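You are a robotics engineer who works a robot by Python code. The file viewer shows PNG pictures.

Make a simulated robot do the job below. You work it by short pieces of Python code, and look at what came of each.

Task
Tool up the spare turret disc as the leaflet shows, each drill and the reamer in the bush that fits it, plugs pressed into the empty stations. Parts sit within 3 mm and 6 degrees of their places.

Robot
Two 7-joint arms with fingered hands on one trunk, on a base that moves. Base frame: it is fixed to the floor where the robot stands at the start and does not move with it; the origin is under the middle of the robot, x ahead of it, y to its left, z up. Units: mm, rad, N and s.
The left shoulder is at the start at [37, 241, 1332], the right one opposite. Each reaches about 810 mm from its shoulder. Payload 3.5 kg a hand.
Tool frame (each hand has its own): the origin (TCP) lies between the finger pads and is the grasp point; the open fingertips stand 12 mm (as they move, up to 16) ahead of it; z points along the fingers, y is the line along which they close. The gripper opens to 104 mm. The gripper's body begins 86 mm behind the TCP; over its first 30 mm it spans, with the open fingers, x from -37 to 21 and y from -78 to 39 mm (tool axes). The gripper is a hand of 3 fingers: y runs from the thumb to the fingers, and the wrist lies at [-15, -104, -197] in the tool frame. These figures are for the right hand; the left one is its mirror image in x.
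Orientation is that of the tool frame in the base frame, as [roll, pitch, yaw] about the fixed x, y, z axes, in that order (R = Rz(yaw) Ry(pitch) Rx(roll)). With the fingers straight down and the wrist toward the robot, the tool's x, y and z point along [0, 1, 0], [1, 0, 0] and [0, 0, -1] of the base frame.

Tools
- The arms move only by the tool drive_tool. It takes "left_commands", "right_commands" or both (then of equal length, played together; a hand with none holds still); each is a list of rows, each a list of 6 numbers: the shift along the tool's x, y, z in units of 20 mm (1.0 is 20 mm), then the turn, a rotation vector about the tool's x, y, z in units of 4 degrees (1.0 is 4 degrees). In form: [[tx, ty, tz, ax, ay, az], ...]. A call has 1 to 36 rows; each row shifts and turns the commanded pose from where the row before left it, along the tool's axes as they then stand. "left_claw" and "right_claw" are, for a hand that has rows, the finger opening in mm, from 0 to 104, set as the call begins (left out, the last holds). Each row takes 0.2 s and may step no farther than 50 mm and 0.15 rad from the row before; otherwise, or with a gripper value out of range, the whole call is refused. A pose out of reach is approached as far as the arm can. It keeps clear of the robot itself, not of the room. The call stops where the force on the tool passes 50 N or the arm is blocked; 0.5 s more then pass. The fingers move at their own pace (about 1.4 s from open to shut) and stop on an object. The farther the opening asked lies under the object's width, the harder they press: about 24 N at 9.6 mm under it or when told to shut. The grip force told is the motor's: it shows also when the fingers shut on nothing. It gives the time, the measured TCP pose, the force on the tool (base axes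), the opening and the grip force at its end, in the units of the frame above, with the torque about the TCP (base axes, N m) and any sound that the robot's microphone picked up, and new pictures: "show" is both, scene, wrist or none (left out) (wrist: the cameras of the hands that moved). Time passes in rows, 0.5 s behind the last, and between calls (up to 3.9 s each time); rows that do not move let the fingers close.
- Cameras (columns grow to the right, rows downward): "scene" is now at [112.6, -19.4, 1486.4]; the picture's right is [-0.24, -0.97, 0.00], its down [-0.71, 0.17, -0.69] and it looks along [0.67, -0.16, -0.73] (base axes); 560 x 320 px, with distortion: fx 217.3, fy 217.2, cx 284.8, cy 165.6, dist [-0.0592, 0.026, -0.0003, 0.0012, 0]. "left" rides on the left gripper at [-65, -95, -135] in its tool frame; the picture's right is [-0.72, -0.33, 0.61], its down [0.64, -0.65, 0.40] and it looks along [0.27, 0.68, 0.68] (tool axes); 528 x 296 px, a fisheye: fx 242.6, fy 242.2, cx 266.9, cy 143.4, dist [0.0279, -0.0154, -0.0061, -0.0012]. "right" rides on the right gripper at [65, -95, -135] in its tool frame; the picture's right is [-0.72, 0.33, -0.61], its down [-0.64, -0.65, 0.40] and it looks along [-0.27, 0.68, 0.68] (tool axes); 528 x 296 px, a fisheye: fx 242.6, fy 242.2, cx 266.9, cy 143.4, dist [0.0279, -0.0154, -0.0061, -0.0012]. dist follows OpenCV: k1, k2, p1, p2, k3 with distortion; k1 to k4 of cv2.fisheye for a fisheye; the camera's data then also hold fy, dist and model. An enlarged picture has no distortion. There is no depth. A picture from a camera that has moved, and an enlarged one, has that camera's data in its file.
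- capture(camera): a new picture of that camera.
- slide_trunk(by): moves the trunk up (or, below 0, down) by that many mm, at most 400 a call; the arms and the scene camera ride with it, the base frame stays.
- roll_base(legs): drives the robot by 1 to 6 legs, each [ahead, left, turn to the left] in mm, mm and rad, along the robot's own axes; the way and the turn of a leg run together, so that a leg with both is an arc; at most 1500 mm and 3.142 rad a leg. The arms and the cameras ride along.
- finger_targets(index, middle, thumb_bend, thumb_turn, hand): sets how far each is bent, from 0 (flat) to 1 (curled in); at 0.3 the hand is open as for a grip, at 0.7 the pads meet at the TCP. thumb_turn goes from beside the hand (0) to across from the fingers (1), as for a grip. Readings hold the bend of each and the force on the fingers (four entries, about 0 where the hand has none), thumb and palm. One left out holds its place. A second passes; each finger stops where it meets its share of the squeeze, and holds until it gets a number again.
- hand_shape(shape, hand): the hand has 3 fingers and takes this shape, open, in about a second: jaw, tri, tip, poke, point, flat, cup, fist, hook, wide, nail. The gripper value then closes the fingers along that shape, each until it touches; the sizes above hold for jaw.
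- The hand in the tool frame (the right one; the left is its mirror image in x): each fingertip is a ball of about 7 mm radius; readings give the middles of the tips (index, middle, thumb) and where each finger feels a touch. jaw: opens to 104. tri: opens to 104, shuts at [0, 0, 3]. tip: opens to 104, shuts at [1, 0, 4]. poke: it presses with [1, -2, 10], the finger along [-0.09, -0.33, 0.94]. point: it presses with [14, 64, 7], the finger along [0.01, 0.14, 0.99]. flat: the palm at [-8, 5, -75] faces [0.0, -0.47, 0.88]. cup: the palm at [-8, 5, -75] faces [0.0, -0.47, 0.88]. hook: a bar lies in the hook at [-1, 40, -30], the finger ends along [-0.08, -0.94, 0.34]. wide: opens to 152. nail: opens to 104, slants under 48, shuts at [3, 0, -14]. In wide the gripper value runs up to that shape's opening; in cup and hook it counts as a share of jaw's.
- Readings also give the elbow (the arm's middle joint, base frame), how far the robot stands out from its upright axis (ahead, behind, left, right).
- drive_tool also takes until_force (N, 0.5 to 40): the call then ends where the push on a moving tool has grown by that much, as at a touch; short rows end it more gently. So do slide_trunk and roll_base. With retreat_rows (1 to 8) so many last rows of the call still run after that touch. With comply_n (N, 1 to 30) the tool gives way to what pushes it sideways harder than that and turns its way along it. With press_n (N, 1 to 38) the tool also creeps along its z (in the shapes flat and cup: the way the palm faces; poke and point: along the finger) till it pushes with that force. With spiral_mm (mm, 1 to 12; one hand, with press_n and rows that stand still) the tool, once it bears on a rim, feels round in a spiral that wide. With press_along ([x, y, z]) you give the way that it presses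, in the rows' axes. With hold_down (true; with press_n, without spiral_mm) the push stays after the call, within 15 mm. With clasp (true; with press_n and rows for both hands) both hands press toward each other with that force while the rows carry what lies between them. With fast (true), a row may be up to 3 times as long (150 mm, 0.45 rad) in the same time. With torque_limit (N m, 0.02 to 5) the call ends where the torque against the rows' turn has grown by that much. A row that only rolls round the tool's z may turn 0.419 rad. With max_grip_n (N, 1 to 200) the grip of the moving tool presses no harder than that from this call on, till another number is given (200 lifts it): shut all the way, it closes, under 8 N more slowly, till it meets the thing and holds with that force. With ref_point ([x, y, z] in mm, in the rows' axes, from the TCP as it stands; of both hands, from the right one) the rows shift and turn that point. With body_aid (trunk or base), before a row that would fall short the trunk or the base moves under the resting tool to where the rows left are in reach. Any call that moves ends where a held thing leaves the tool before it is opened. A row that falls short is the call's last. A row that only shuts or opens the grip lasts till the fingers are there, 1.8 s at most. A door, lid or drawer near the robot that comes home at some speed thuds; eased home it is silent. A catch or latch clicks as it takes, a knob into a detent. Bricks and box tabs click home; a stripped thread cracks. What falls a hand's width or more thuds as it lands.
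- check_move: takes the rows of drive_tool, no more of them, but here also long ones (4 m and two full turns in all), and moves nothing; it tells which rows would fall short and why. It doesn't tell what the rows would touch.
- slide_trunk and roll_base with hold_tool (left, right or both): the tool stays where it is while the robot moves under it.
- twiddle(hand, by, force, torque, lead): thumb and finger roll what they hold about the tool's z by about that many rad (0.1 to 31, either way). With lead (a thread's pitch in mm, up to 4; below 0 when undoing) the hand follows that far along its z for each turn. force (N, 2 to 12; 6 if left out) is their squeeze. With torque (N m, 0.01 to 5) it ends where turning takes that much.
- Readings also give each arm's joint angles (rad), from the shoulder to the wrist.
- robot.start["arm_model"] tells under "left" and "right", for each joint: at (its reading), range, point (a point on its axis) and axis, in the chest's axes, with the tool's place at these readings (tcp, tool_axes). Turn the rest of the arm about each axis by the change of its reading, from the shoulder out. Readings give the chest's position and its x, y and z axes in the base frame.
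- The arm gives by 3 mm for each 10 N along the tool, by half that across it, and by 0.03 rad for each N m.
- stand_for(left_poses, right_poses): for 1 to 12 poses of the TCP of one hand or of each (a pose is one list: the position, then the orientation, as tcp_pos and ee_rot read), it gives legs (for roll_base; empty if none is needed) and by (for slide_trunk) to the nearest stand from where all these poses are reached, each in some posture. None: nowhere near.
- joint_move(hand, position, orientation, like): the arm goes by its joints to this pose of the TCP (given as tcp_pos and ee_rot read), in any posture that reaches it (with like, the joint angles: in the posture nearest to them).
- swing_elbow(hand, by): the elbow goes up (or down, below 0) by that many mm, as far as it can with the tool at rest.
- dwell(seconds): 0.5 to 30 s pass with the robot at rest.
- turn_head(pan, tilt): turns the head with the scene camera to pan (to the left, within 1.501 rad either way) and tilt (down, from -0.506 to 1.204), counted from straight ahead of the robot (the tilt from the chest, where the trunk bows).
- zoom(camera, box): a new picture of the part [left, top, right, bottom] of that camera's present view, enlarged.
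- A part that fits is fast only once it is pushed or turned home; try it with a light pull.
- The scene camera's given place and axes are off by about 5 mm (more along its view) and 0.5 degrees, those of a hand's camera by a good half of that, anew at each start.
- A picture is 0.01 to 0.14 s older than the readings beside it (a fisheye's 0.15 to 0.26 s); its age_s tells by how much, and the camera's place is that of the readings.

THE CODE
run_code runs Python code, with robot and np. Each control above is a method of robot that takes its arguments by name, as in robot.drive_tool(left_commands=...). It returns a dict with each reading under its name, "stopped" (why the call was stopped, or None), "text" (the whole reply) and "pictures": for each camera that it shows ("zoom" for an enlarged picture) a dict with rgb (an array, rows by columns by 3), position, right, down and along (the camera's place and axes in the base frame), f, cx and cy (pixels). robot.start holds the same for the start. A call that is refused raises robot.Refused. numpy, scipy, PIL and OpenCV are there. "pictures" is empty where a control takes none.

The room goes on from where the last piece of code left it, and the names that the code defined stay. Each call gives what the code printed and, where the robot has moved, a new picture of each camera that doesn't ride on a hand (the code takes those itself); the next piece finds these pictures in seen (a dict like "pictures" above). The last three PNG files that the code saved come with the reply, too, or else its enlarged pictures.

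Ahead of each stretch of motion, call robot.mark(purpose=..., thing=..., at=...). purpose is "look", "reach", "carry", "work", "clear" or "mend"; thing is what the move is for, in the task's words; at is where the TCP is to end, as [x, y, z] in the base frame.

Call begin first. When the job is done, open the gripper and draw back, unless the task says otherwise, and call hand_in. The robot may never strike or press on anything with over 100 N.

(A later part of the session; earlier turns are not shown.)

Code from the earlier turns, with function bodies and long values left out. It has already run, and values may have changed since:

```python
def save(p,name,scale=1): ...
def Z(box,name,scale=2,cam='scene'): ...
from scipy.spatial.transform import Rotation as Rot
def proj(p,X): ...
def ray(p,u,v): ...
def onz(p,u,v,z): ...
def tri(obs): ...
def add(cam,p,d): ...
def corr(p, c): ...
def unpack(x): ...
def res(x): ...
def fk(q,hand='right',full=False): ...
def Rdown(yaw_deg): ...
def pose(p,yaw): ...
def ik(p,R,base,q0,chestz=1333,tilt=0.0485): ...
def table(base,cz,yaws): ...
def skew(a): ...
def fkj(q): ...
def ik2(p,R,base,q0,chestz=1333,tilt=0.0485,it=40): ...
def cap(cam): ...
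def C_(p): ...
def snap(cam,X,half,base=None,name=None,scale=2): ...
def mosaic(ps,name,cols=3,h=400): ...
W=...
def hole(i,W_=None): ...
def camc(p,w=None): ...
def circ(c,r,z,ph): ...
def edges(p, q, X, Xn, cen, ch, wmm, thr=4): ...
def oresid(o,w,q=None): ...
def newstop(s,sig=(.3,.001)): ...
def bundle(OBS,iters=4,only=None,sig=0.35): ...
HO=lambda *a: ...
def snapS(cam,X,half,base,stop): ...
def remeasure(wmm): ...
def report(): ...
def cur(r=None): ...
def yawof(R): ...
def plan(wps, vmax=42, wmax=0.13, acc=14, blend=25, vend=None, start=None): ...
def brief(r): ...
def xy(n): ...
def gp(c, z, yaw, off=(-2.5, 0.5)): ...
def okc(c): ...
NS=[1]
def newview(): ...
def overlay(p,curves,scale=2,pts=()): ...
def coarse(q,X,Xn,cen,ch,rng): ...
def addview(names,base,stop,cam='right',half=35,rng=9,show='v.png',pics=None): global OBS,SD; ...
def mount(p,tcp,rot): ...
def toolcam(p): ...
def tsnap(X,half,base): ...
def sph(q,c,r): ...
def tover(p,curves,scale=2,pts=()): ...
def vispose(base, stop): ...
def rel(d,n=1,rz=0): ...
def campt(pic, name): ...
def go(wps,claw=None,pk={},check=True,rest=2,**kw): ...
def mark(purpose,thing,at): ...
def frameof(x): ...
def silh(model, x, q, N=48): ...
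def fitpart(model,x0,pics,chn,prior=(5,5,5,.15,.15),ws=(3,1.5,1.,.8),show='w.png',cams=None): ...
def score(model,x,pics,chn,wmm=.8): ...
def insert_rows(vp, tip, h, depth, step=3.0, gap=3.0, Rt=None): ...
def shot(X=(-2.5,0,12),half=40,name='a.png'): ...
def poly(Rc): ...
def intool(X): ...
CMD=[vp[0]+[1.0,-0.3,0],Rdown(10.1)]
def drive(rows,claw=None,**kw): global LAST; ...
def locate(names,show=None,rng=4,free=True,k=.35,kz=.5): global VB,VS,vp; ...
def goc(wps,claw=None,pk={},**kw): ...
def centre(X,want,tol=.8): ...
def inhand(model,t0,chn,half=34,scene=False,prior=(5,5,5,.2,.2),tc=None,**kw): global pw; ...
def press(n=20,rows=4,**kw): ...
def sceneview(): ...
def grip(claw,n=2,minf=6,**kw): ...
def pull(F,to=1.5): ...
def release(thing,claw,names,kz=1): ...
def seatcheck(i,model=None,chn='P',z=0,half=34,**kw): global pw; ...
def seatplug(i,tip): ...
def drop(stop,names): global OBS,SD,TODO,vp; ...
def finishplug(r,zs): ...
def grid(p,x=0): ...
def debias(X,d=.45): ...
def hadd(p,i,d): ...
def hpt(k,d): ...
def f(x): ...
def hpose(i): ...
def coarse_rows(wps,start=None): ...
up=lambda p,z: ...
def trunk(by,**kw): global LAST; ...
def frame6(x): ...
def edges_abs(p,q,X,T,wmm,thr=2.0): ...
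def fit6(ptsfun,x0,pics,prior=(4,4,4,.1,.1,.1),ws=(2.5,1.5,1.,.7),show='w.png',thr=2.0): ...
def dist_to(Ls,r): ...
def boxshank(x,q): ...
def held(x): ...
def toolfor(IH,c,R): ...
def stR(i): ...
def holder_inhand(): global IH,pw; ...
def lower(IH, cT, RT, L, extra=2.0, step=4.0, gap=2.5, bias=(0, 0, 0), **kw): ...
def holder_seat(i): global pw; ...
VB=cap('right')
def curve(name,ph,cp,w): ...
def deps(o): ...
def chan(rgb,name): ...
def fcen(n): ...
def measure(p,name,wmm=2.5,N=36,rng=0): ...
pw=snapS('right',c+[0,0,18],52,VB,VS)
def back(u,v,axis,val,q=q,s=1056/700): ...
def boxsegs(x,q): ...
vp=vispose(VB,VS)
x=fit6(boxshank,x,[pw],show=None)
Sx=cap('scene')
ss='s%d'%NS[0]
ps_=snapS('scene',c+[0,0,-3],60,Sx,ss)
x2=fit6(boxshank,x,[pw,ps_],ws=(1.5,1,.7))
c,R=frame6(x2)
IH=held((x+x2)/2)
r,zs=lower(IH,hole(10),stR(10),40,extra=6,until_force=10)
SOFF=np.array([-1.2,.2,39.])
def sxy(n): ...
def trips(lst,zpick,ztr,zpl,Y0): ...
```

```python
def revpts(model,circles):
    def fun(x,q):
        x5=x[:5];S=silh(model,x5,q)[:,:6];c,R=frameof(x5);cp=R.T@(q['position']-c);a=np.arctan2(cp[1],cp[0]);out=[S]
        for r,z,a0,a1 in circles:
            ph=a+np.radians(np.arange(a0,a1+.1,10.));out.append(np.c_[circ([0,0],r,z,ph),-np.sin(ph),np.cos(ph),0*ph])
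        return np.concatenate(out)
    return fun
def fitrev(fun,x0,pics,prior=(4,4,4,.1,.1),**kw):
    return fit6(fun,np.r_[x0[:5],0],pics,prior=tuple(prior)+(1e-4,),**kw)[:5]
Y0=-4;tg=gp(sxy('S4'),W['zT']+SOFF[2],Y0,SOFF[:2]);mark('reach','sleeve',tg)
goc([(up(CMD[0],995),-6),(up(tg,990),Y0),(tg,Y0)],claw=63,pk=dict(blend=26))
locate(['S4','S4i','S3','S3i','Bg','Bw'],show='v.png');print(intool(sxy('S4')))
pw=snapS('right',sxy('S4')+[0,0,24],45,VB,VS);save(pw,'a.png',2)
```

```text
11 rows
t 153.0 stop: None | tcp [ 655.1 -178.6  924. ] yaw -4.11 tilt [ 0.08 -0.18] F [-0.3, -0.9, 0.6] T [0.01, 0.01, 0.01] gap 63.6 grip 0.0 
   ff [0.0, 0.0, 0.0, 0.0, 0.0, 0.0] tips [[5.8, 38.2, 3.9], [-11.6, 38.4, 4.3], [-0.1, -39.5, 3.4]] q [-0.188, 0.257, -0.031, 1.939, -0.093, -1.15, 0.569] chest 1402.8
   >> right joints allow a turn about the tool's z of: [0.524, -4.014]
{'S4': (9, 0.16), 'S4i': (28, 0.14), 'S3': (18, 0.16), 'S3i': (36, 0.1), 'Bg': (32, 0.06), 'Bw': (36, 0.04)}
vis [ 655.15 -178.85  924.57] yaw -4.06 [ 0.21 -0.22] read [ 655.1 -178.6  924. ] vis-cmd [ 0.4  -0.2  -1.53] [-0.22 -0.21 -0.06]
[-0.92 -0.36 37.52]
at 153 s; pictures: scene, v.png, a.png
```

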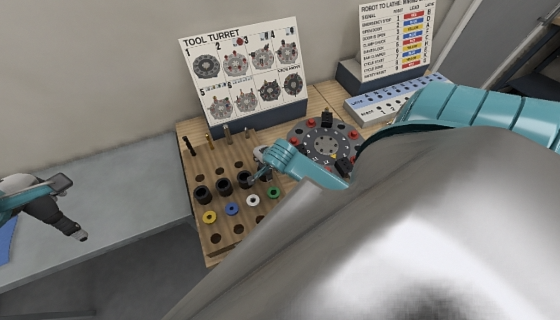

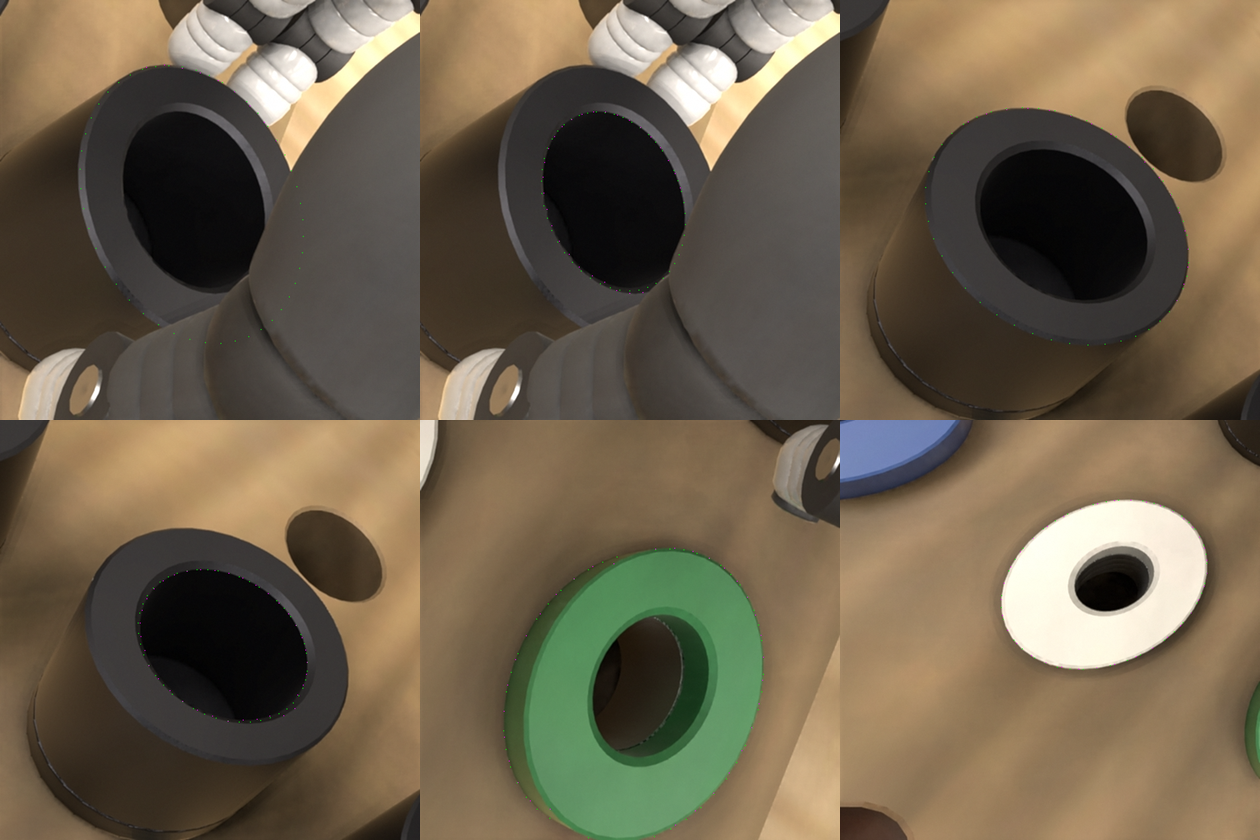

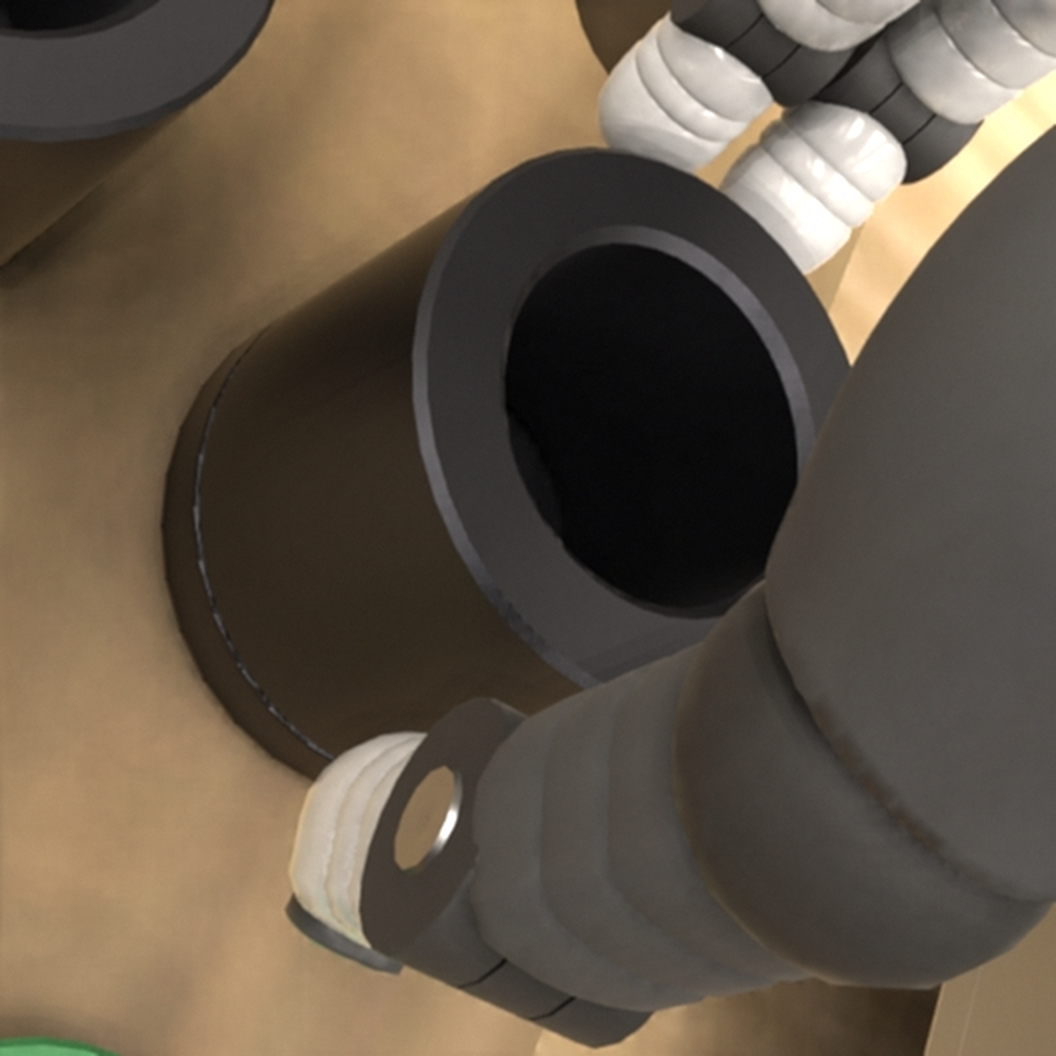

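```python
BORE=[(16.2,43.5,100,260),(17.2,44.9,-40,40)]
sl_body=revpts([(24.9,.3,44.4)],BORE)
def hide_under(fun,r,zc):
    return fun
sl_full=revpts([(24.9,.3,44.4),(14.95,-39,.3)],BORE)
x=fitrev(sl_body,np.r_[sxy('S4'),0,0],[pw],show=None);print(x[:3]-sxy('S4'))
def pick_carry(thing,claw,minf,IHc,i,zrel,L,Y,ztr,zlift=None,gap=5.5,pk={},**gk):
    global IH
    assert grip(claw,minf=minf,**gk)
    IH=(np.array(IHc,float),np.diag([1,-1,-1.])@np.eye(3));tg=gp(hole(i),W['zD']+zrel+L+gap+IHc[2],Y,IHc[:2]);mark('carry',thing,tg-[0,0,L+gap])
    goc([(up(CMD[0],ztr),CMD[1]),(up(tg,ztr),Y),(tg,Y)],pk=dict(dict(blend=28,acc=8,vmax=38,vend=7),**pk))
def rev_inhand(fun,half,zc,scene=None,**kw):
    global pw,IH
    c0=vp[0]+vp[1]@IH[0];pw=snapS('right',c0+[0,0,zc],half,VB,VS);pics=[pw]
    if scene: pics.append(snapS('scene',c0+[0,0,zc],half+6,*scene))
    x=fitrev(fun,np.r_[c0,0,0],pics,**kw);IH=held(x);print('in tool',IH[0]);return x
def tipoff(x,L,target):
    c,R=frameof(x);print('tip offset',target-(c+R@[0,0,-L]),'tilt',np.degrees(x[3:5]))
pick_carry('sleeve',0,12,(-1.,0,38.5),5,0,40,-25,1056)
locate(['Q4','Q2','h3','h8','ring'],show='v.png');x=rev_inhand(sl_full,56,0);tipoff(x,40,hole(5))
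```

```text
fit [ 654.8  -179.71  886.74] tilt,yaw [0.35 0.74 0.  ] sd [0.29 0.18 0.42] [0.34 0.42 0.01] n [72] med 0.06
[-0.07  0.18 -0.31]
t 154.9 stop: None | tcp [ 655.1 -178.2  923.8] yaw -4.11 tilt [ 0.08 -0.18] F [0.8, 0.9, -0.3] T [0.0, 0.01, -0.01] gap 39.0 grip 17.4 
   ff [14.9, 9.3, 0.1, 0.1, 22.9, 0.0] tips [[5.7, 27.1, 4.0], [-10.7, 26.8, 4.4], [-0.2, -29.8, 3.7]] q [-0.188, 0.257, -0.031, 1.937, -0.091, -1.15, 0.569] chest 1402.7
   >> right joints allow a turn about the tool's z of: [0.524, -4.014]
touch [[4.7, 23.0, 3.9], [-10.4, 23.0, 3.5], [-0.6, -24.6, 2.6]]
21 rows
t 159.3 stop: None | tcp [ 688.4 -537.7 1004.6] yaw -25.03 tilt [-0.13 -0.07] F [-0.5, -0.1, -6.5] T [0.0, 0.01, -0.03] gap 37.1 grip 24.0 
   ff [13.5, 9.3, 0.0, 0.0, 22.2, 0.0] tips [[5.7, 27.1, 4.0], [-10.7, 26.8, 4.4], [-0.2, -29.8, 3.7]] q [-0.208, 0.602, 0.766, 1.56, 0.513, -1.143, 0.141] chest 1403.0
   >> right joints allow a turn about the tool's z of: [2.269, -1.396]
{'Q4': (29, 0.1), 'h8': (27, 0.05), 'ring': (62, 0.1)}
vis [ 690.12 -536.96 1005.22] yaw -25.07 [-0.12 -0.23] read [ 688.4 -537.7 1004.6] vis-cmd [-0.52 -0.88 -1.41] [-0.23  0.12 -0.07]
fit [ 689.44 -537.74  965.88] tilt,yaw [ 1.83 -0.59  0.  ] sd [0.19 0.23 0.43] [0.16 0.18 0.01] n [90] med 0.04
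in tool [-0.81 -0.27 39.34]
tip offset [ 0.38 -0.51 -3.24] tilt [ 1.83 -0.59]
at 159 s; pictures: scene, v.png, w.png
```

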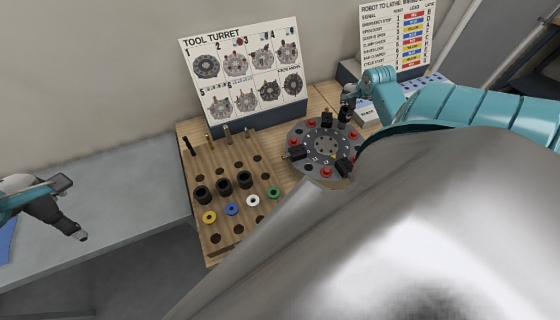

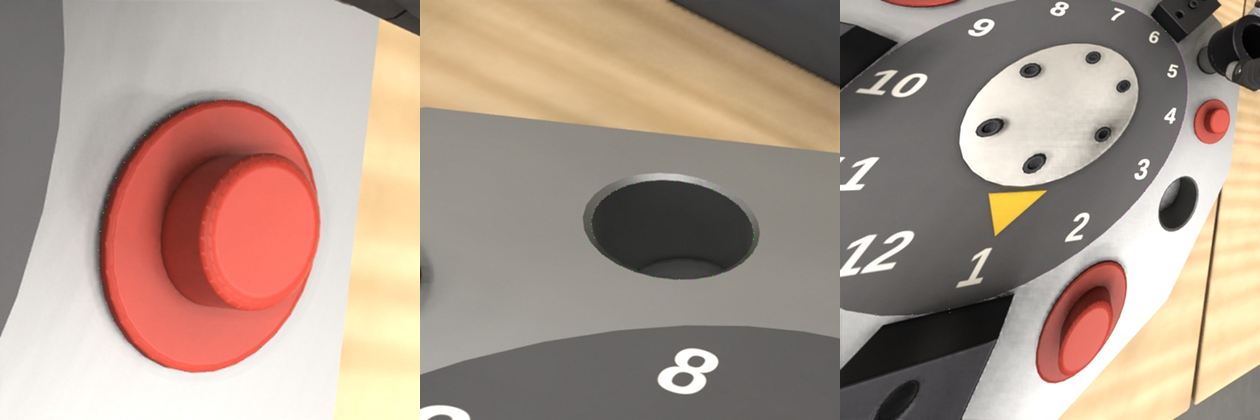

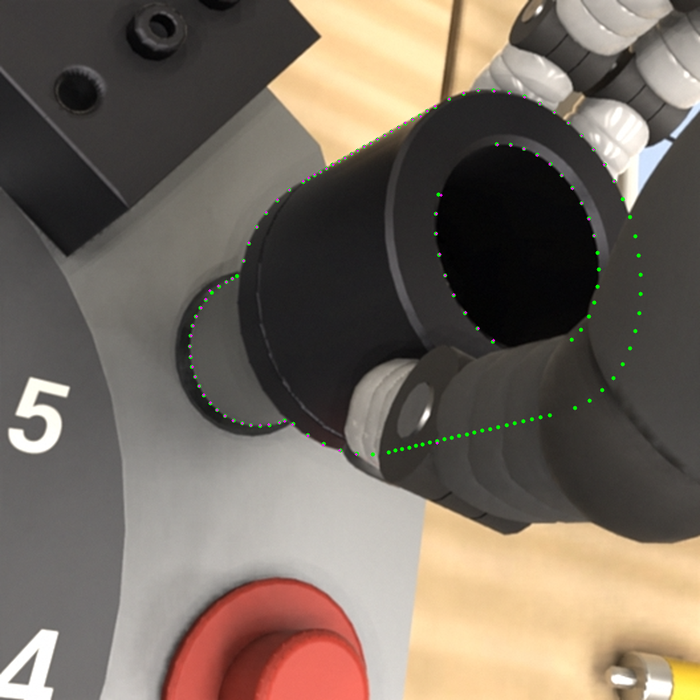

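```python
def sceneview(names=None):
    Sx=cap('scene');NS[0]+=1;ss='s%d'%NS[0];newstop(ss,(1,.0012))
    addview(names or ['Q9','Q12','Q7','Q4','ring'],Sx,ss,cam='scene',rng=3,show=None);return Sx,ss
sv=sceneview(['Q9','Q12','Q7','h8','h11','ring'])
x2=rev_inhand(sl_full,56,0,scene=sv);tipoff(x2,40,hole(5))
```

```text
{'Q9': (23, 0.07), 'Q12': (29, 0.04), 'Q7': (28, 0.05), 'h8': (27, 0.06), 'h11': (26, 0.09), 'ring': (73, 0.11)}
fit [ 689.77 -538.31  964.85] tilt,yaw [ 2.06 -0.45 -0.  ] sd [0.14 0.16 0.25] [0.12 0.11 0.01] n [88, 117] med 0.12
in tool [-1.18  0.27 40.38]
tip offset [ 0.15 -0.1  -2.2 ] tilt [ 2.06 -0.45]
at 159 s; pictures: w.png
```

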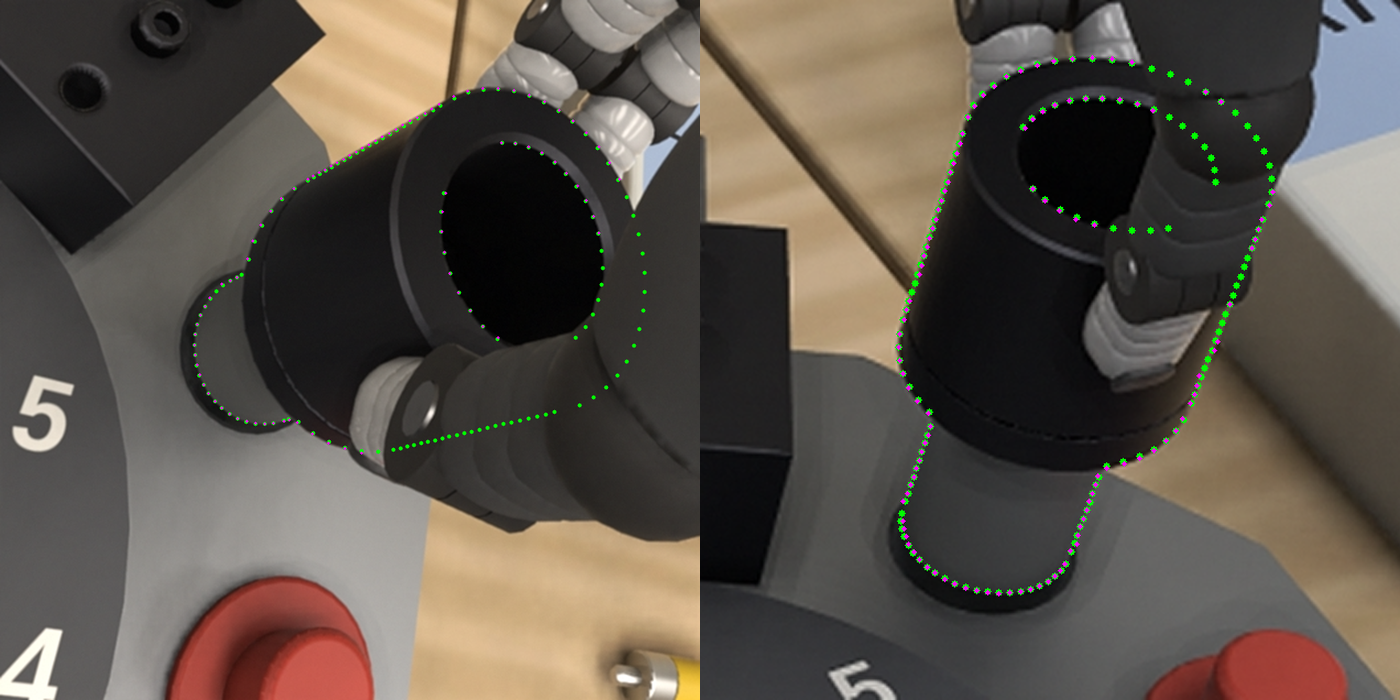

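```python
def rev_seat(fun,c0,half,zc,**kw):
    global pw
    pw=snapS('right',c0+[0,0,zc],half,VB,VS);x=fitrev(fun,np.r_[c0,0,0],[pw],prior=(1,1,3,.05,.05),**kw);print('seat',x[:3]-c0);return x
IH=held((x+2*x2)/3)
r,zs=lower(IH,hole(5),np.eye(3),40,extra=6,gap=2,until_force=9)
if cur()[0][2]-zs<2.5:
    release('sleeve',62,['Q4','h8','ring']);rev_seat(sl_body,hole(5),46,22)
else: shot((-1,0,39),58)
```

```text
t 163.7 stop: stopped in row 17 (right hand): the force on the tool changed by as much as was asked; the commanded pose now lies on the row's line, as far along as the tool got | tcp [ 690.7 -533.5  961.5] yaw -25.08 tilt [-0.77 -1.73] F [-1.5, -2.5, -3.9] T [0.0, -0.01, 0.0] gap 36.9 grip 23.9 
   ff [13.4, 10.2, 0.0, 0.0, 23.4, 0.0] tips [[5.9, 26.0, 4.2], [-10.7, 26.4, 4.3], [-1.1, -29.8, 2.7]] q [-0.176, 0.564, 0.698, 1.459, 0.443, -1.023, 0.136] chest 1403.0
   >> right joints allow a turn about the tool's z of: [2.094, -1.396]
   >> stopped in row 17 (right hand): the force on the tool changed by as much as was asked; the commanded pose now lies on the row's line, as far along as the tool got
above seat -1.134159427902432
t 165.2 stop: None | tcp [ 690.1 -532.9  960.8] yaw -25.08 tilt [-0.67 -1.78] F [-0.4, 0.5, -0.1] T [-0.01, -0.05, 0.0] gap 62.3 grip 0.0 
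   ff [0.0, 0.0, 0.0, 0.0, 0.0, 0.0] tips [[6.2, 38.5, 4.4], [-11.4, 38.3, 3.8], [0.0, -38.9, 3.2]] q [-0.176, 0.56, 0.698, 1.459, 0.442, -1.019, 0.136] chest 1403.0
   >> right joints allow a turn about the tool's z of: [2.094, -1.396]
{'Q4': (28, 0.14), 'h8': (28, 0.05), 'ring': (67, 0.06)}
vis [ 691.81 -532.72  961.63] yaw -25.05 [-0.49 -1.77] read [ 690.1 -532.9  960.8] vis-cmd [0.36 0.99 0.46] [ 0.25 -0.02 -0.04]
fit [ 690.19 -536.35  923.76] tilt,yaw [0.77 0.2  0.  ] sd [0.21 0.25 0.4 ] [0.28 0.28 0.01] n [68] med 0.06
seat [-0.01  0.66  0.95]
at 165 s; pictures: scene, w.png
```

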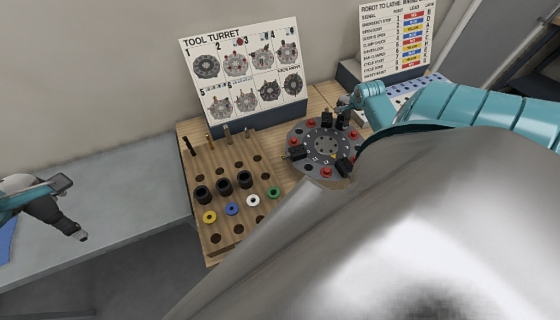

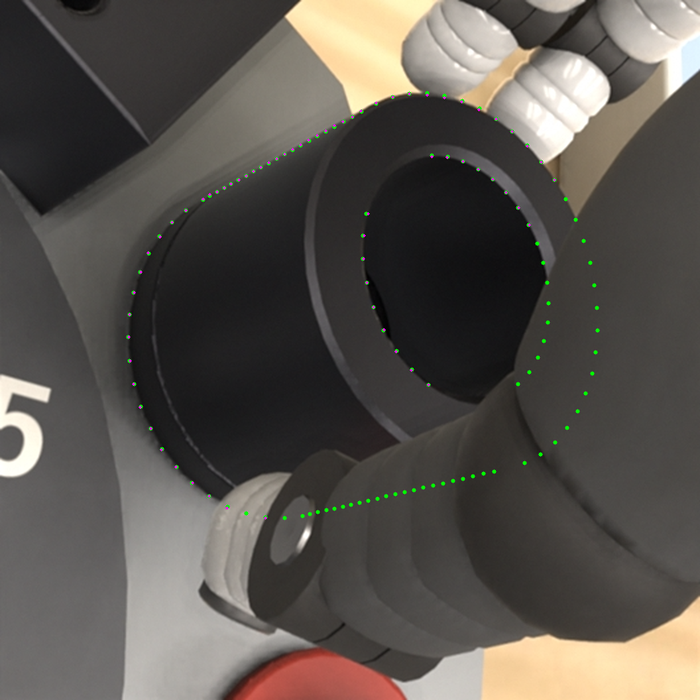

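```python
def reach(n,thing,off,Y,zup,zover,claw,names,pk={},via=None):
    tg=gp(sxy(n),W['zT']+off[2],Y,off[:2]);mark('reach',thing,tg)
    goc([(up(CMD[0],zup),yawof(CMD[1]))]+([via] if via else [])+[(up(tg,zover),Y),(tg,Y)],claw=claw,pk=dict(dict(blend=26),**pk))
    locate(names)
SOFF=np.array([-1.,0,38.])
reach('S3','sleeve',SOFF,-4,1010,995,63,['S3i','S2','S2i','Bw','Bb'])
centre(sxy('S3'),SOFF,tol=1.3)
pick_carry('sleeve',0,12,(-1.,0,39.5),3,0,40,-25,1056,gap=6,n=3)
locate(['Q2','Q4','Q7','h8','ring'],show='v.png');x=rev_inhand(sl_full,56,0);tipoff(x,40,hole(3))
```

```text
18 rows
t 168.9 stop: None | tcp [ 661.4 -107.7  924.2] yaw -4.17 tilt [-0.09  0.06] F [-0.5, 0.2, -0.3] T [-0.03, -0.04, 0.02] gap 62.8 grip 0.1 
   ff [0.0, 0.0, 0.0, 0.1, 0.0, 0.1] tips [[6.2, 38.5, 4.4], [-11.4, 38.3, 3.8], [-0.2, -40.3, 2.9]] q [-0.052, 0.223, -0.241, 1.859, -0.216, -1.232, 0.733] chest 1403.1
   >> right joints allow a turn about the tool's z of: [0.524, -4.014]
{'S3i': (28, 0.28), 'S2': (18, 0.07), 'S2i': (36, 0.11), 'Bw': (33, 0.14), 'Bb': (36, 0.05)}
vis [ 661.39 -107.48  924.26] yaw -4.07 [-0.14  0.27] read [ 661.4 -107.7  924.2] vis-cmd [-1.16 -0.34 -0.92] [ 0.27  0.14 -0.07]
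off [ 0.17  1.27 -0.93]
t 169.4 stop: None | tcp [ 662.4 -107.4  924.5] yaw -4.17 tilt [-0.09  0.06] F [-0.7, 0.5, -0.2] T [0.0, 0.01, -0.04] gap 62.8 grip 0.0 
   ff [0.0, 0.0, 0.0, 0.0, 0.0, 0.0] tips [[6.2, 38.5, 4.4], [-11.4, 38.3, 3.8], [-0.2, -40.3, 2.9]] q [-0.047, 0.223, -0.241, 1.859, -0.213, -1.236, 0.731] chest 1403.1
   >> right joints allow a turn about the tool's z of: [0.524, -4.014]
t 171.2 stop: None | tcp [ 662.4 -107.   924.3] yaw -4.17 tilt [-0.08  0.18] F [0.2, 0.3, 0.0] T [-0.05, -0.01, -0.03] gap 39.6 grip 22.1 
   ff [15.6, 8.6, 0.1, 0.0, 22.8, 0.0] tips [[5.9, 27.1, 4.2], [-11.3, 26.7, 3.4], [-0.7, -30.3, 2.8]] q [-0.047, 0.223, -0.241, 1.859, -0.215, -1.236, 0.731] chest 1403.1
   >> right joints allow a turn about the tool's z of: [0.524, -4.014]
touch [[4.6, 24.1, 3.8], [-10.2, 23.2, 3.6], [-1.5, -24.7, 2.4]]
22 rows
t 175.6 stop: None | tcp [ 571.5 -523.5 1006.5] yaw -24.91 tilt [-0.03  0.14] F [-0.2, -0.3, -6.4] T [0.02, -0.02, 0.02] gap 38.0 grip 23.7 
   ff [14.7, 7.4, 0.1, 0.1, 21.6, 0.0] tips [[7.0, 26.4, 4.4], [-11.3, 26.7, 3.4], [-0.7, -30.3, 2.8]] q [-0.609, 0.405, 0.944, 1.927, 0.637, -1.11, 0.171] chest 1404.2
   >> right joints allow a turn about the tool's z of: [3.84, -3.316]
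{'Q2': (36, 0.08), 'Q4': (14, 0.05), 'Q7': (28, 0.07), 'h8': (28, 0.09), 'ring': (81, 0.07)}
vis [ 572.23 -523.03 1007.82] yaw -24.88 [ 0.1  -0.04] read [ 571.5 -523.5 1006.5] vis-cmd [ 1.13  0.27 -0.48] [-0.04 -0.1   0.12]
fit [ 571.71 -523.85  967.24] tilt,yaw [ 1.71 -0.39  0.  ] sd [0.18 0.23 0.43] [0.15 0.16 0.01] n [92] med 0.06
in tool [-0.96 -0.21 40.58]
tip offset [-1.38 -1.47 -4.5 ] tilt [ 1.71 -0.39]
at 176 s; pictures: scene, v.png, w.png
```

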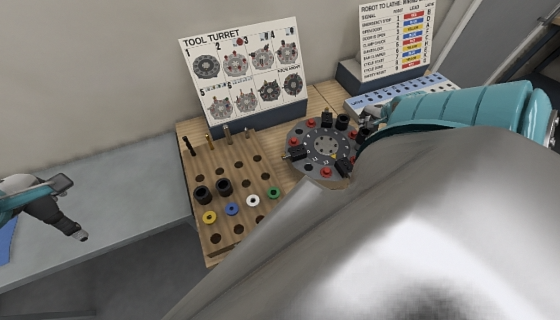

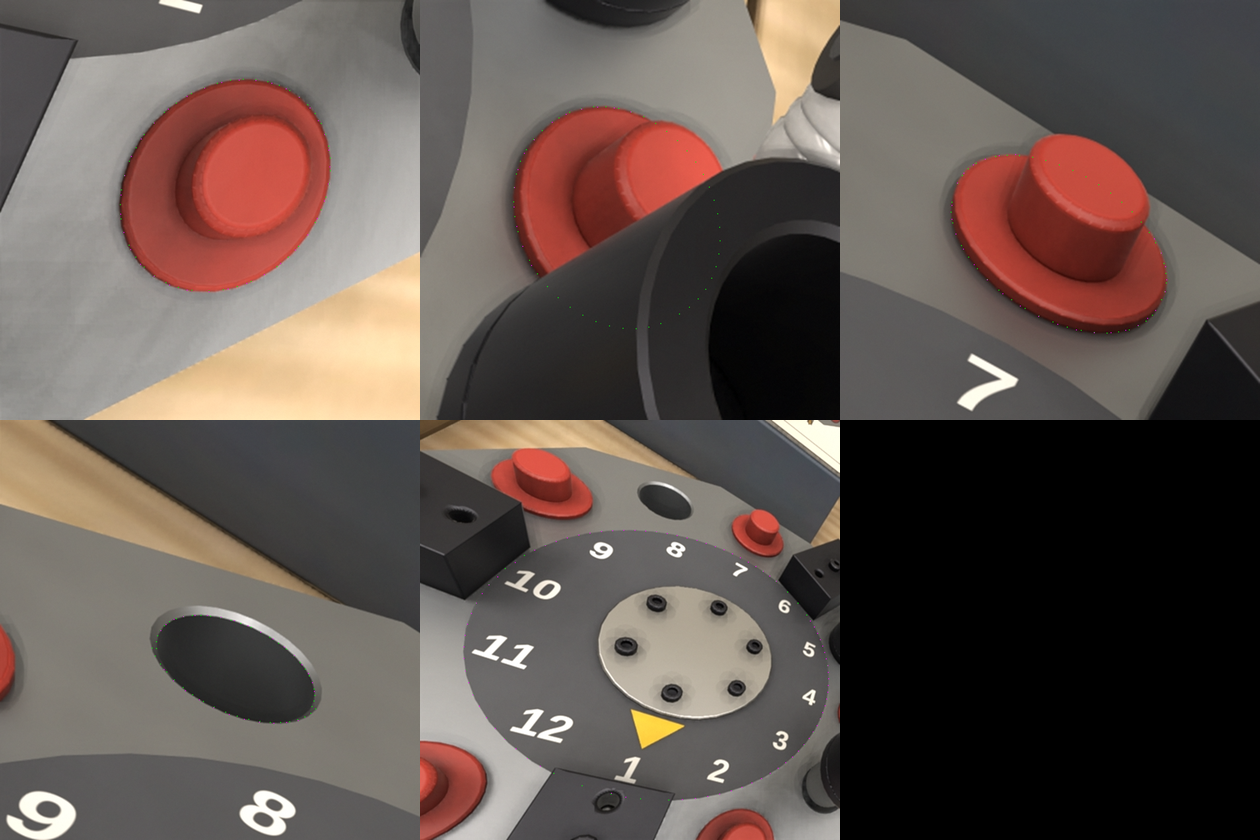

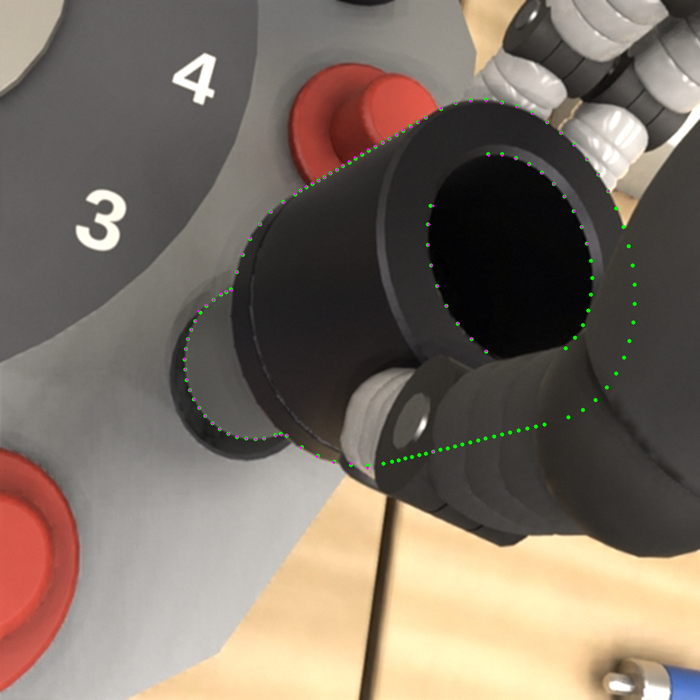

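```python
def soften(x,L,k=.75):
    # keep the lower end where it was measured, trust only part of the lean
    c,R=frameof(x);tip=c+R@[0,0,-L];y=x.copy();y[3:5]*=k;_,R2=frameof(y);y[:3]=tip+R2@[0,0,L];return y
IH=held(soften(x,40));e=vp[0]-CMD[0]
r,zs=lower(IH,hole(3),np.eye(3),40,extra=6,gap=2,bias=(.3*e[0],.3*e[1],0),until_force=9)
if cur()[0][2]-zs<2.5:
    release('sleeve',62,['Q2','Q7','h8','ring']);rev_seat(sl_body,hole(3),46,22)
else: shot((-1,0,39),58)
```

```text
t 179.7 stop: stopped in row 16 (right hand): the force on the tool changed by as much as was asked; the commanded pose now lies on the row's line, as far along as the tool got | tcp [ 572.8 -523.   962.9] yaw -24.85 tilt [-0.47 -1.23] F [-0.3, 0.7, -2.6] T [0.03, 0.03, 0.0] gap 38.0 grip 23.5 
   ff [15.2, 7.6, 0.0, 0.1, 22.9, 0.0] tips [[7.0, 26.4, 4.4], [-11.3, 26.7, 3.4], [0.5, -29.2, 2.6]] q [-0.569, 0.367, 0.866, 1.82, 0.56, -0.99, 0.138] chest 1404.2
   >> right joints allow a turn about the tool's z of: [3.665, -3.142]
   >> stopped in row 16 (right hand): the force on the tool changed by as much as was asked; the commanded pose now lies on the row's line, as far along as the tool got
above seat -0.4097993936553621
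t 181.4 stop: None | tcp [ 572.2 -522.1  959.6] yaw -24.85 tilt [-0.37 -1.28] F [0.0, 0.8, 0.5] T [-0.03, -0.01, 0.0] gap 62.2 grip 0.0 
   ff [0.1, 0.0, 0.0, 0.0, 0.0, 0.0] tips [[5.3, 38.6, 4.0], [-10.6, 37.0, 4.3], [0.2, -39.1, 3.1]] q [-0.567, 0.365, 0.864, 1.817, 0.56, -0.984, 0.136] chest 1403.7
   >> right joints allow a turn about the tool's z of: [3.665, -3.142]
{'Q2': (36, 0.07), 'Q7': (28, 0.06), 'h8': (29, 0.06), 'ring': (69, 0.09)}
vis [ 571.97 -523.    962.19] yaw -24.91 [-0.22 -1.31] read [ 572.2 -522.1  959.6] vis-cmd [ 1.29 -0.21  0.82] [-0.02 -0.06  0.07]
fit [ 570.47 -524.09  923.59] tilt,yaw [ 0.79  0.27 -0.  ] sd [0.21 0.21 0.35] [0.28 0.32 0.01] n [71] med 0.05
seat [-0.14  0.01  0.85]
at 181 s; pictures: scene, w.png
```

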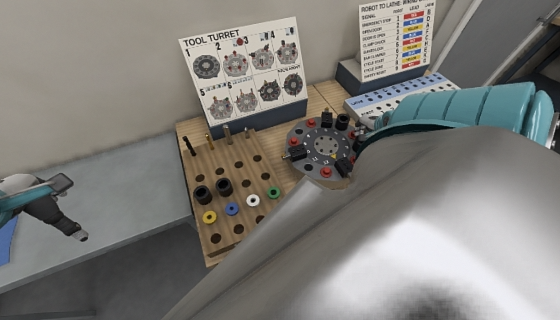

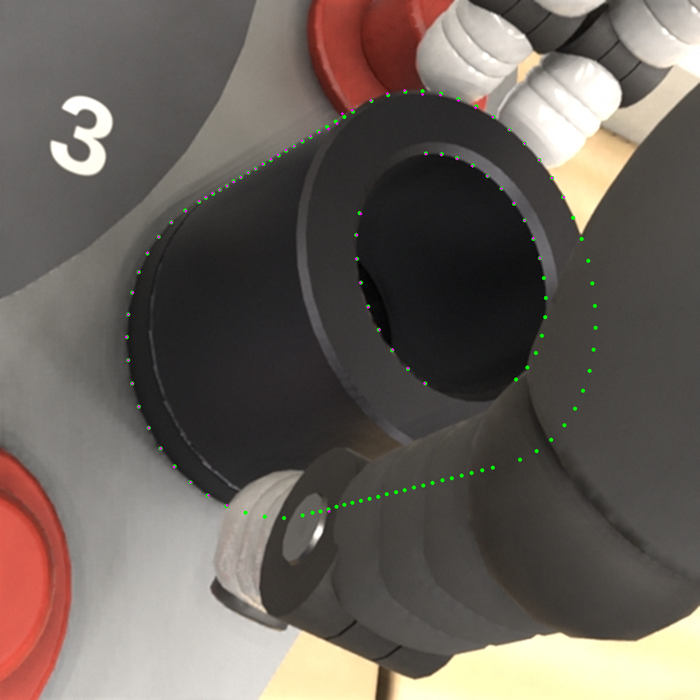

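```python
reach('S2','sleeve',SOFF,-4,1010,995,63,['S2i','S1','S1i','By','Bb'])
centre(sxy('S2'),SOFF,tol=1.8)
pick_carry('sleeve',0,12,(-.3,-.5,40.3),8,0,40,-10,1056,gap=5.5,n=3)
locate(['Q9','Q7','h11','ring'],show='v.png');x=rev_inhand(sl_full,56,0);tipoff(x,40,hole(8))
```

```text
20 rows
t 185.7 stop: None | tcp [669.5 -35.6 923.8] yaw -4.00 tilt [0.05 0.17] F [0.1, 0.5, -0.5] T [-0.01, 0.01, 0.0] gap 63.3 grip 0.2 
   ff [0.0, 0.0, 0.0, 0.0, 0.0, 0.0] tips [[5.3, 38.6, 4.0], [-10.6, 37.0, 4.3], [0.7, -40.0, 2.9]] q [0.136, 0.218, -0.497, 1.717, -0.267, -1.314, 0.949] chest 1404.1
   >> right joints allow a turn about the tool's z of: [0.698, -3.142]
{'S2i': (28, 0.18), 'S1': (18, 0.12), 'S1i': (36, 0.09), 'By': (36, 0.07), 'Bb': (32, 0.13)}
vis [668.6  -35.18 924.77] yaw -4.00 [0.14 0.16] read [669.5 -35.6 923.8] vis-cmd [-1.69  0.43 -0.34] [ 0.16 -0.14  0.  ]
off [-0.42  1.61 -0.31]
t 187.8 stop: None | tcp [670.  -35.5 923.9] yaw -4.00 tilt [0.05 0.17] F [1.4, 0.4, 0.6] T [0.02, -0.07, 0.02] gap 39.2 grip 19.0 
   ff [11.8, 8.4, 0.0, 0.0, 17.4, 0.0] tips [[5.9, 27.0, 3.6], [-11.2, 27.8, 4.2], [1.8, -30.3, 3.1]] q [0.136, 0.218, -0.497, 1.717, -0.269, -1.314, 0.949] chest 1404.1
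   >> right joints allow a turn about the tool's z of: [0.698, -3.142]
touch [[4.5, 23.7, 3.8], [-9.9, 23.2, 3.6], [0.6, -25.5, 3.0]]
21 rows
t 192.2 stop: None | tcp [ 753.5 -377.  1008.2] yaw -10.01 tilt [-0.18  0.15] F [0.2, 1.0, -6.6] T [0.01, 0.01, 0.0] gap 37.1 grip 24.3 
   ff [14.2, 9.2, 0.0, 0.0, 22.4, 0.1] tips [[5.5, 26.7, 4.4], [-11.4, 26.7, 4.3], [0.0, -30.2, 2.6]] q [-0.065, 0.674, 0.309, 1.689, 0.466, -1.161, 0.36] chest 1403.4
   >> right joints allow a turn about the tool's z of: [2.443, -1.92]
{'Q9': (36, 0.09), 'ring': (39, 0.08)}
vis [ 752.86 -377.35 1006.84] yaw -9.92 [-0.02  0.19] read [ 753.5 -377.  1008.2] vis-cmd [ 0.97  0.87 -1.69] [0.19 0.02 0.08]
fit [ 752.77 -378.72  967.18] tilt,yaw [1.68 0.23 0.  ] sd [0.24 0.17 0.42] [0.15 0.19 0.01] n [88] med 0.06
in tool [-1.49  0.18 39.66]
tip offset [-1.3  -0.91 -4.5 ] tilt [1.68 0.23]
at 192 s; pictures: scene, v.png, w.png
```

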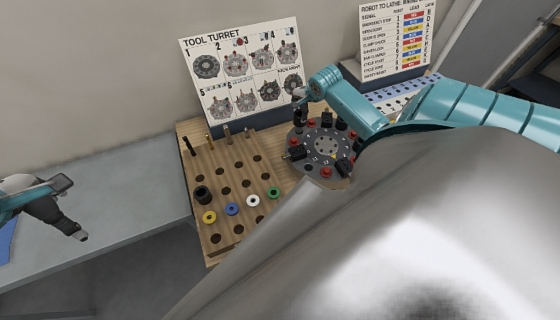

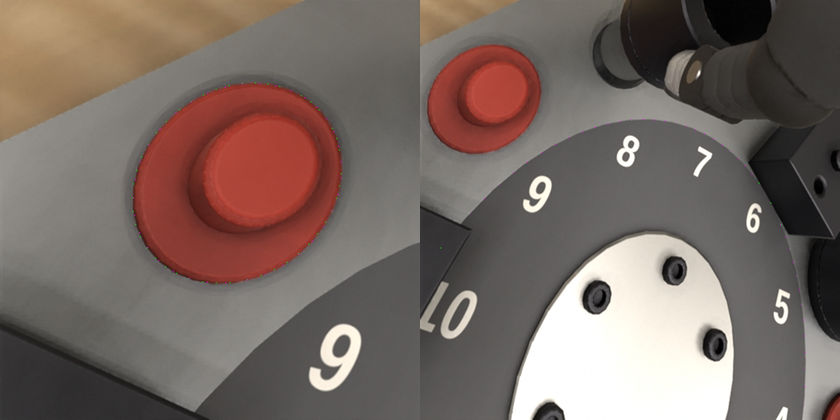

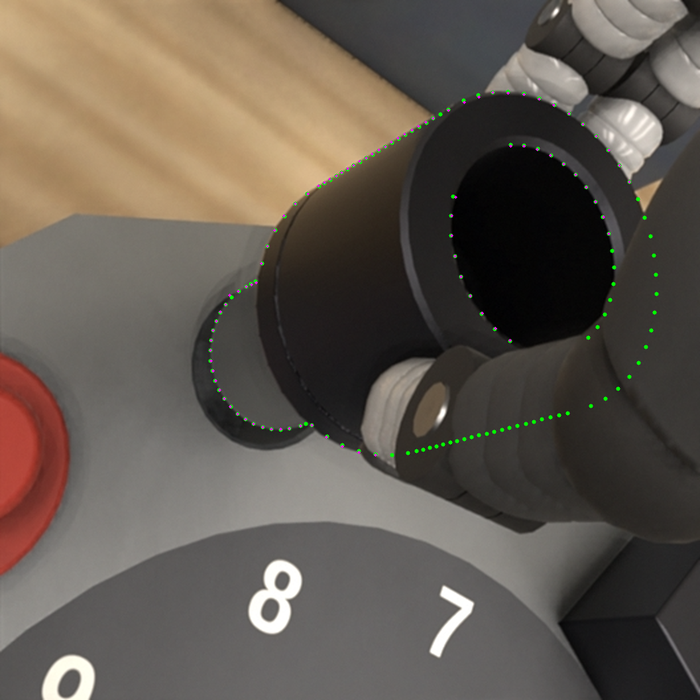

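```python
IH=held(soften(x,40));e=vp[0]-CMD[0]
r,zs=lower(IH,hole(8),np.eye(3),40,extra=6,gap=2,bias=(.3*e[0],.3*e[1],0),until_force=9)
if cur()[0][2]-zs<3:
    release('sleeve',62,['Q9','ring']);rev_seat(sl_body,hole(8),46,22)
else: shot((-1,0,39),58)
```

```text
t 196.3 stop: stopped in row 16 (right hand): the force on the tool changed by as much as was asked; the commanded pose now lies on the row's line, as far along as the tool got | tcp [ 751.2 -375.6  962.5] yaw -10.01 tilt [ 0.12 -1.18] F [0.0, 0.5, -3.5] T [0.01, 0.04, -0.03] gap 37.0 grip 24.0 
   ff [14.4, 9.9, 0.0, 0.0, 23.2, 0.0] tips [[5.5, 26.7, 4.4], [-11.4, 26.7, 4.3], [0.5, -29.5, 3.1]] q [-0.063, 0.62, 0.258, 1.587, 0.394, -1.035, 0.349] chest 1403.3
   >> right joints allow a turn about the tool's z of: [2.269, -1.571]
   >> stopped in row 16 (right hand): the force on the tool changed by as much as was asked; the commanded pose now lies on the row's line, as far along as the tool got
above seat 0.17835758488877218
t 197.9 stop: None | tcp [ 751.  -375.2  960.9] yaw -10.01 tilt [ 0.21 -1.32] F [-0.1, -0.7, -0.7] T [0.02, -0.01, 0.02] gap 61.9 grip 0.1 
   ff [0.0, 0.0, 0.0, 0.1, 0.0, 0.0] tips [[5.9, 38.4, 4.0], [-10.8, 38.6, 3.4], [0.1, -40.2, 2.7]] q [-0.065, 0.616, 0.258, 1.587, 0.391, -1.03, 0.349] chest 1403.8
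   >> right joints allow a turn about the tool's z of: [2.269, -1.571]
{'Q9': (36, 0.07), 'ring': (31, 0.03)}
vis [ 750.59 -375.88  960.94] yaw -9.92 [ 0.29 -1.2 ] read [ 751.  -375.2  960.9] vis-cmd [-0.3   1.16 -0.04] [ 0.03 -0.12  0.07]
fit [ 751.01 -378.05  923.35] tilt,yaw [0.74 0.22 0.  ] sd [0.28 0.21 0.42] [0.31 0.32 0.01] n [70] med 0.06
seat [-0.25  0.42  0.61]
at 198 s; pictures: scene, w.png
```

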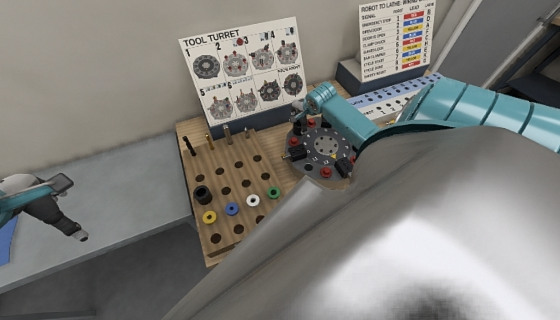

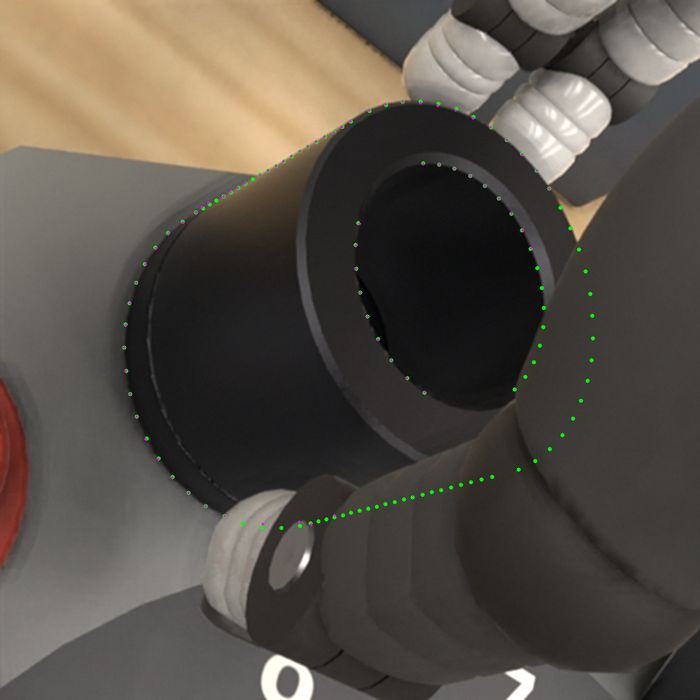

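```python
reach('S1','sleeve',SOFF+[0,-1,0],-10,1010,995,63,['S1i','By','Bb'])
centre(sxy('S1'),SOFF,tol=1.8)
pick_carry('sleeve',0,12,(-.5,-.3,40.),11,0,40,-60,1050,gap=5.5,n=3)
locate(['Q12','Q9','Q7','Q4','ring'],show='v.png');x=rev_inhand(sl_full,56,0);tipoff(x,40,hole(11))
```

```text
18 rows
t 201.6 stop: None | tcp [677.3  35.7 923.8] yaw -10.02 tilt [-0.11 -0.1 ] F [0.5, -0.3, 0.4] T [0.01, -0.01, -0.04] gap 61.9 grip 0.1 
   ff [0.0, 0.1, 0.0, 0.1, 0.0, 0.0] tips [[5.9, 38.4, 4.0], [-10.8, 38.6, 3.4], [0.1, -40.2, 2.7]] q [0.375, 0.134, -0.749, 1.473, -0.274, -1.429, 1.243] chest 1403.8
   >> right joints allow a turn about the tool's z of: [0.873, -2.618]
{'S1i': (29, 0.17), 'By': (29, 0.06), 'Bb': (19, 0.14)}
vis [678.58  35.8  924.7 ] yaw -9.87 [-0.   -0.22] read [677.3  35.7 923.8] vis-cmd [-0.44  0.1  -0.4 ] [-0.22  0.    0.13]
off [ 0.03 -0.65 -0.44]
t 203.2 stop: None | tcp [677.3  35.7 923.6] yaw -10.02 tilt [-0.11 -0.1 ] F [-0.4, 0.6, 0.5] T [-0.01, 0.02, -0.04] gap 40.0 grip 24.4 
   ff [15.2, 8.2, 0.0, 0.0, 22.7, 0.0] tips [[6.9, 27.1, 3.4], [-11.1, 27.2, 3.8], [0.6, -29.6, 2.9]] q [0.375, 0.134, -0.749, 1.473, -0.274, -1.429, 1.243] chest 1403.8
   >> right joints allow a turn about the tool's z of: [0.873, -2.618]
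touch [[5.5, 23.8, 3.4], [-8.3, 23.1, 4.1], [0.0, -25.8, 2.9]]
20 rows
t 207.3 stop: None | tcp [ 594.9 -317.9 1010.2] yaw -59.69 tilt [0.   0.11] F [-0.9, 0.5, -7.2] T [0.0, -0.02, 0.02] gap 38.2 grip 23.7 
   ff [14.5, 8.4, 0.0, 0.0, 22.0, 0.0] tips [[6.9, 27.1, 3.4], [-11.1, 27.2, 3.8], [0.1, -28.9, 3.0]] q [-0.284, 0.379, 0.14, 2.257, -0.237, -1.836, 1.295] chest 1403.5
   >> right joints allow a turn about the tool's z of: [0.698, -1.571]
{'Q12': (15, 0.22), 'Q9': (27, 0.05), 'Q7': (14, 0.15), 'ring': (30, 0.05)}
vis [ 594.56 -316.68 1009.77] yaw -59.77 [-0.   -0.02] read [ 594.9 -317.9 1010.2] vis-cmd [1.18 0.53 1.48] [-0.02  0.    0.23]
fit [ 594.63 -316.93  970.7 ] tilt,yaw [ 1.14 -1.15  0.  ] sd [0.06 0.28 0.41] [0.18 0.13 0.01] n [88] med 0.05
in tool [-0.06  0.24 39.07]
tip offset [-2.62 -1.12 -7.93] tilt [ 1.14 -1.15]
at 207 s; pictures: scene, v.png, w.png
```

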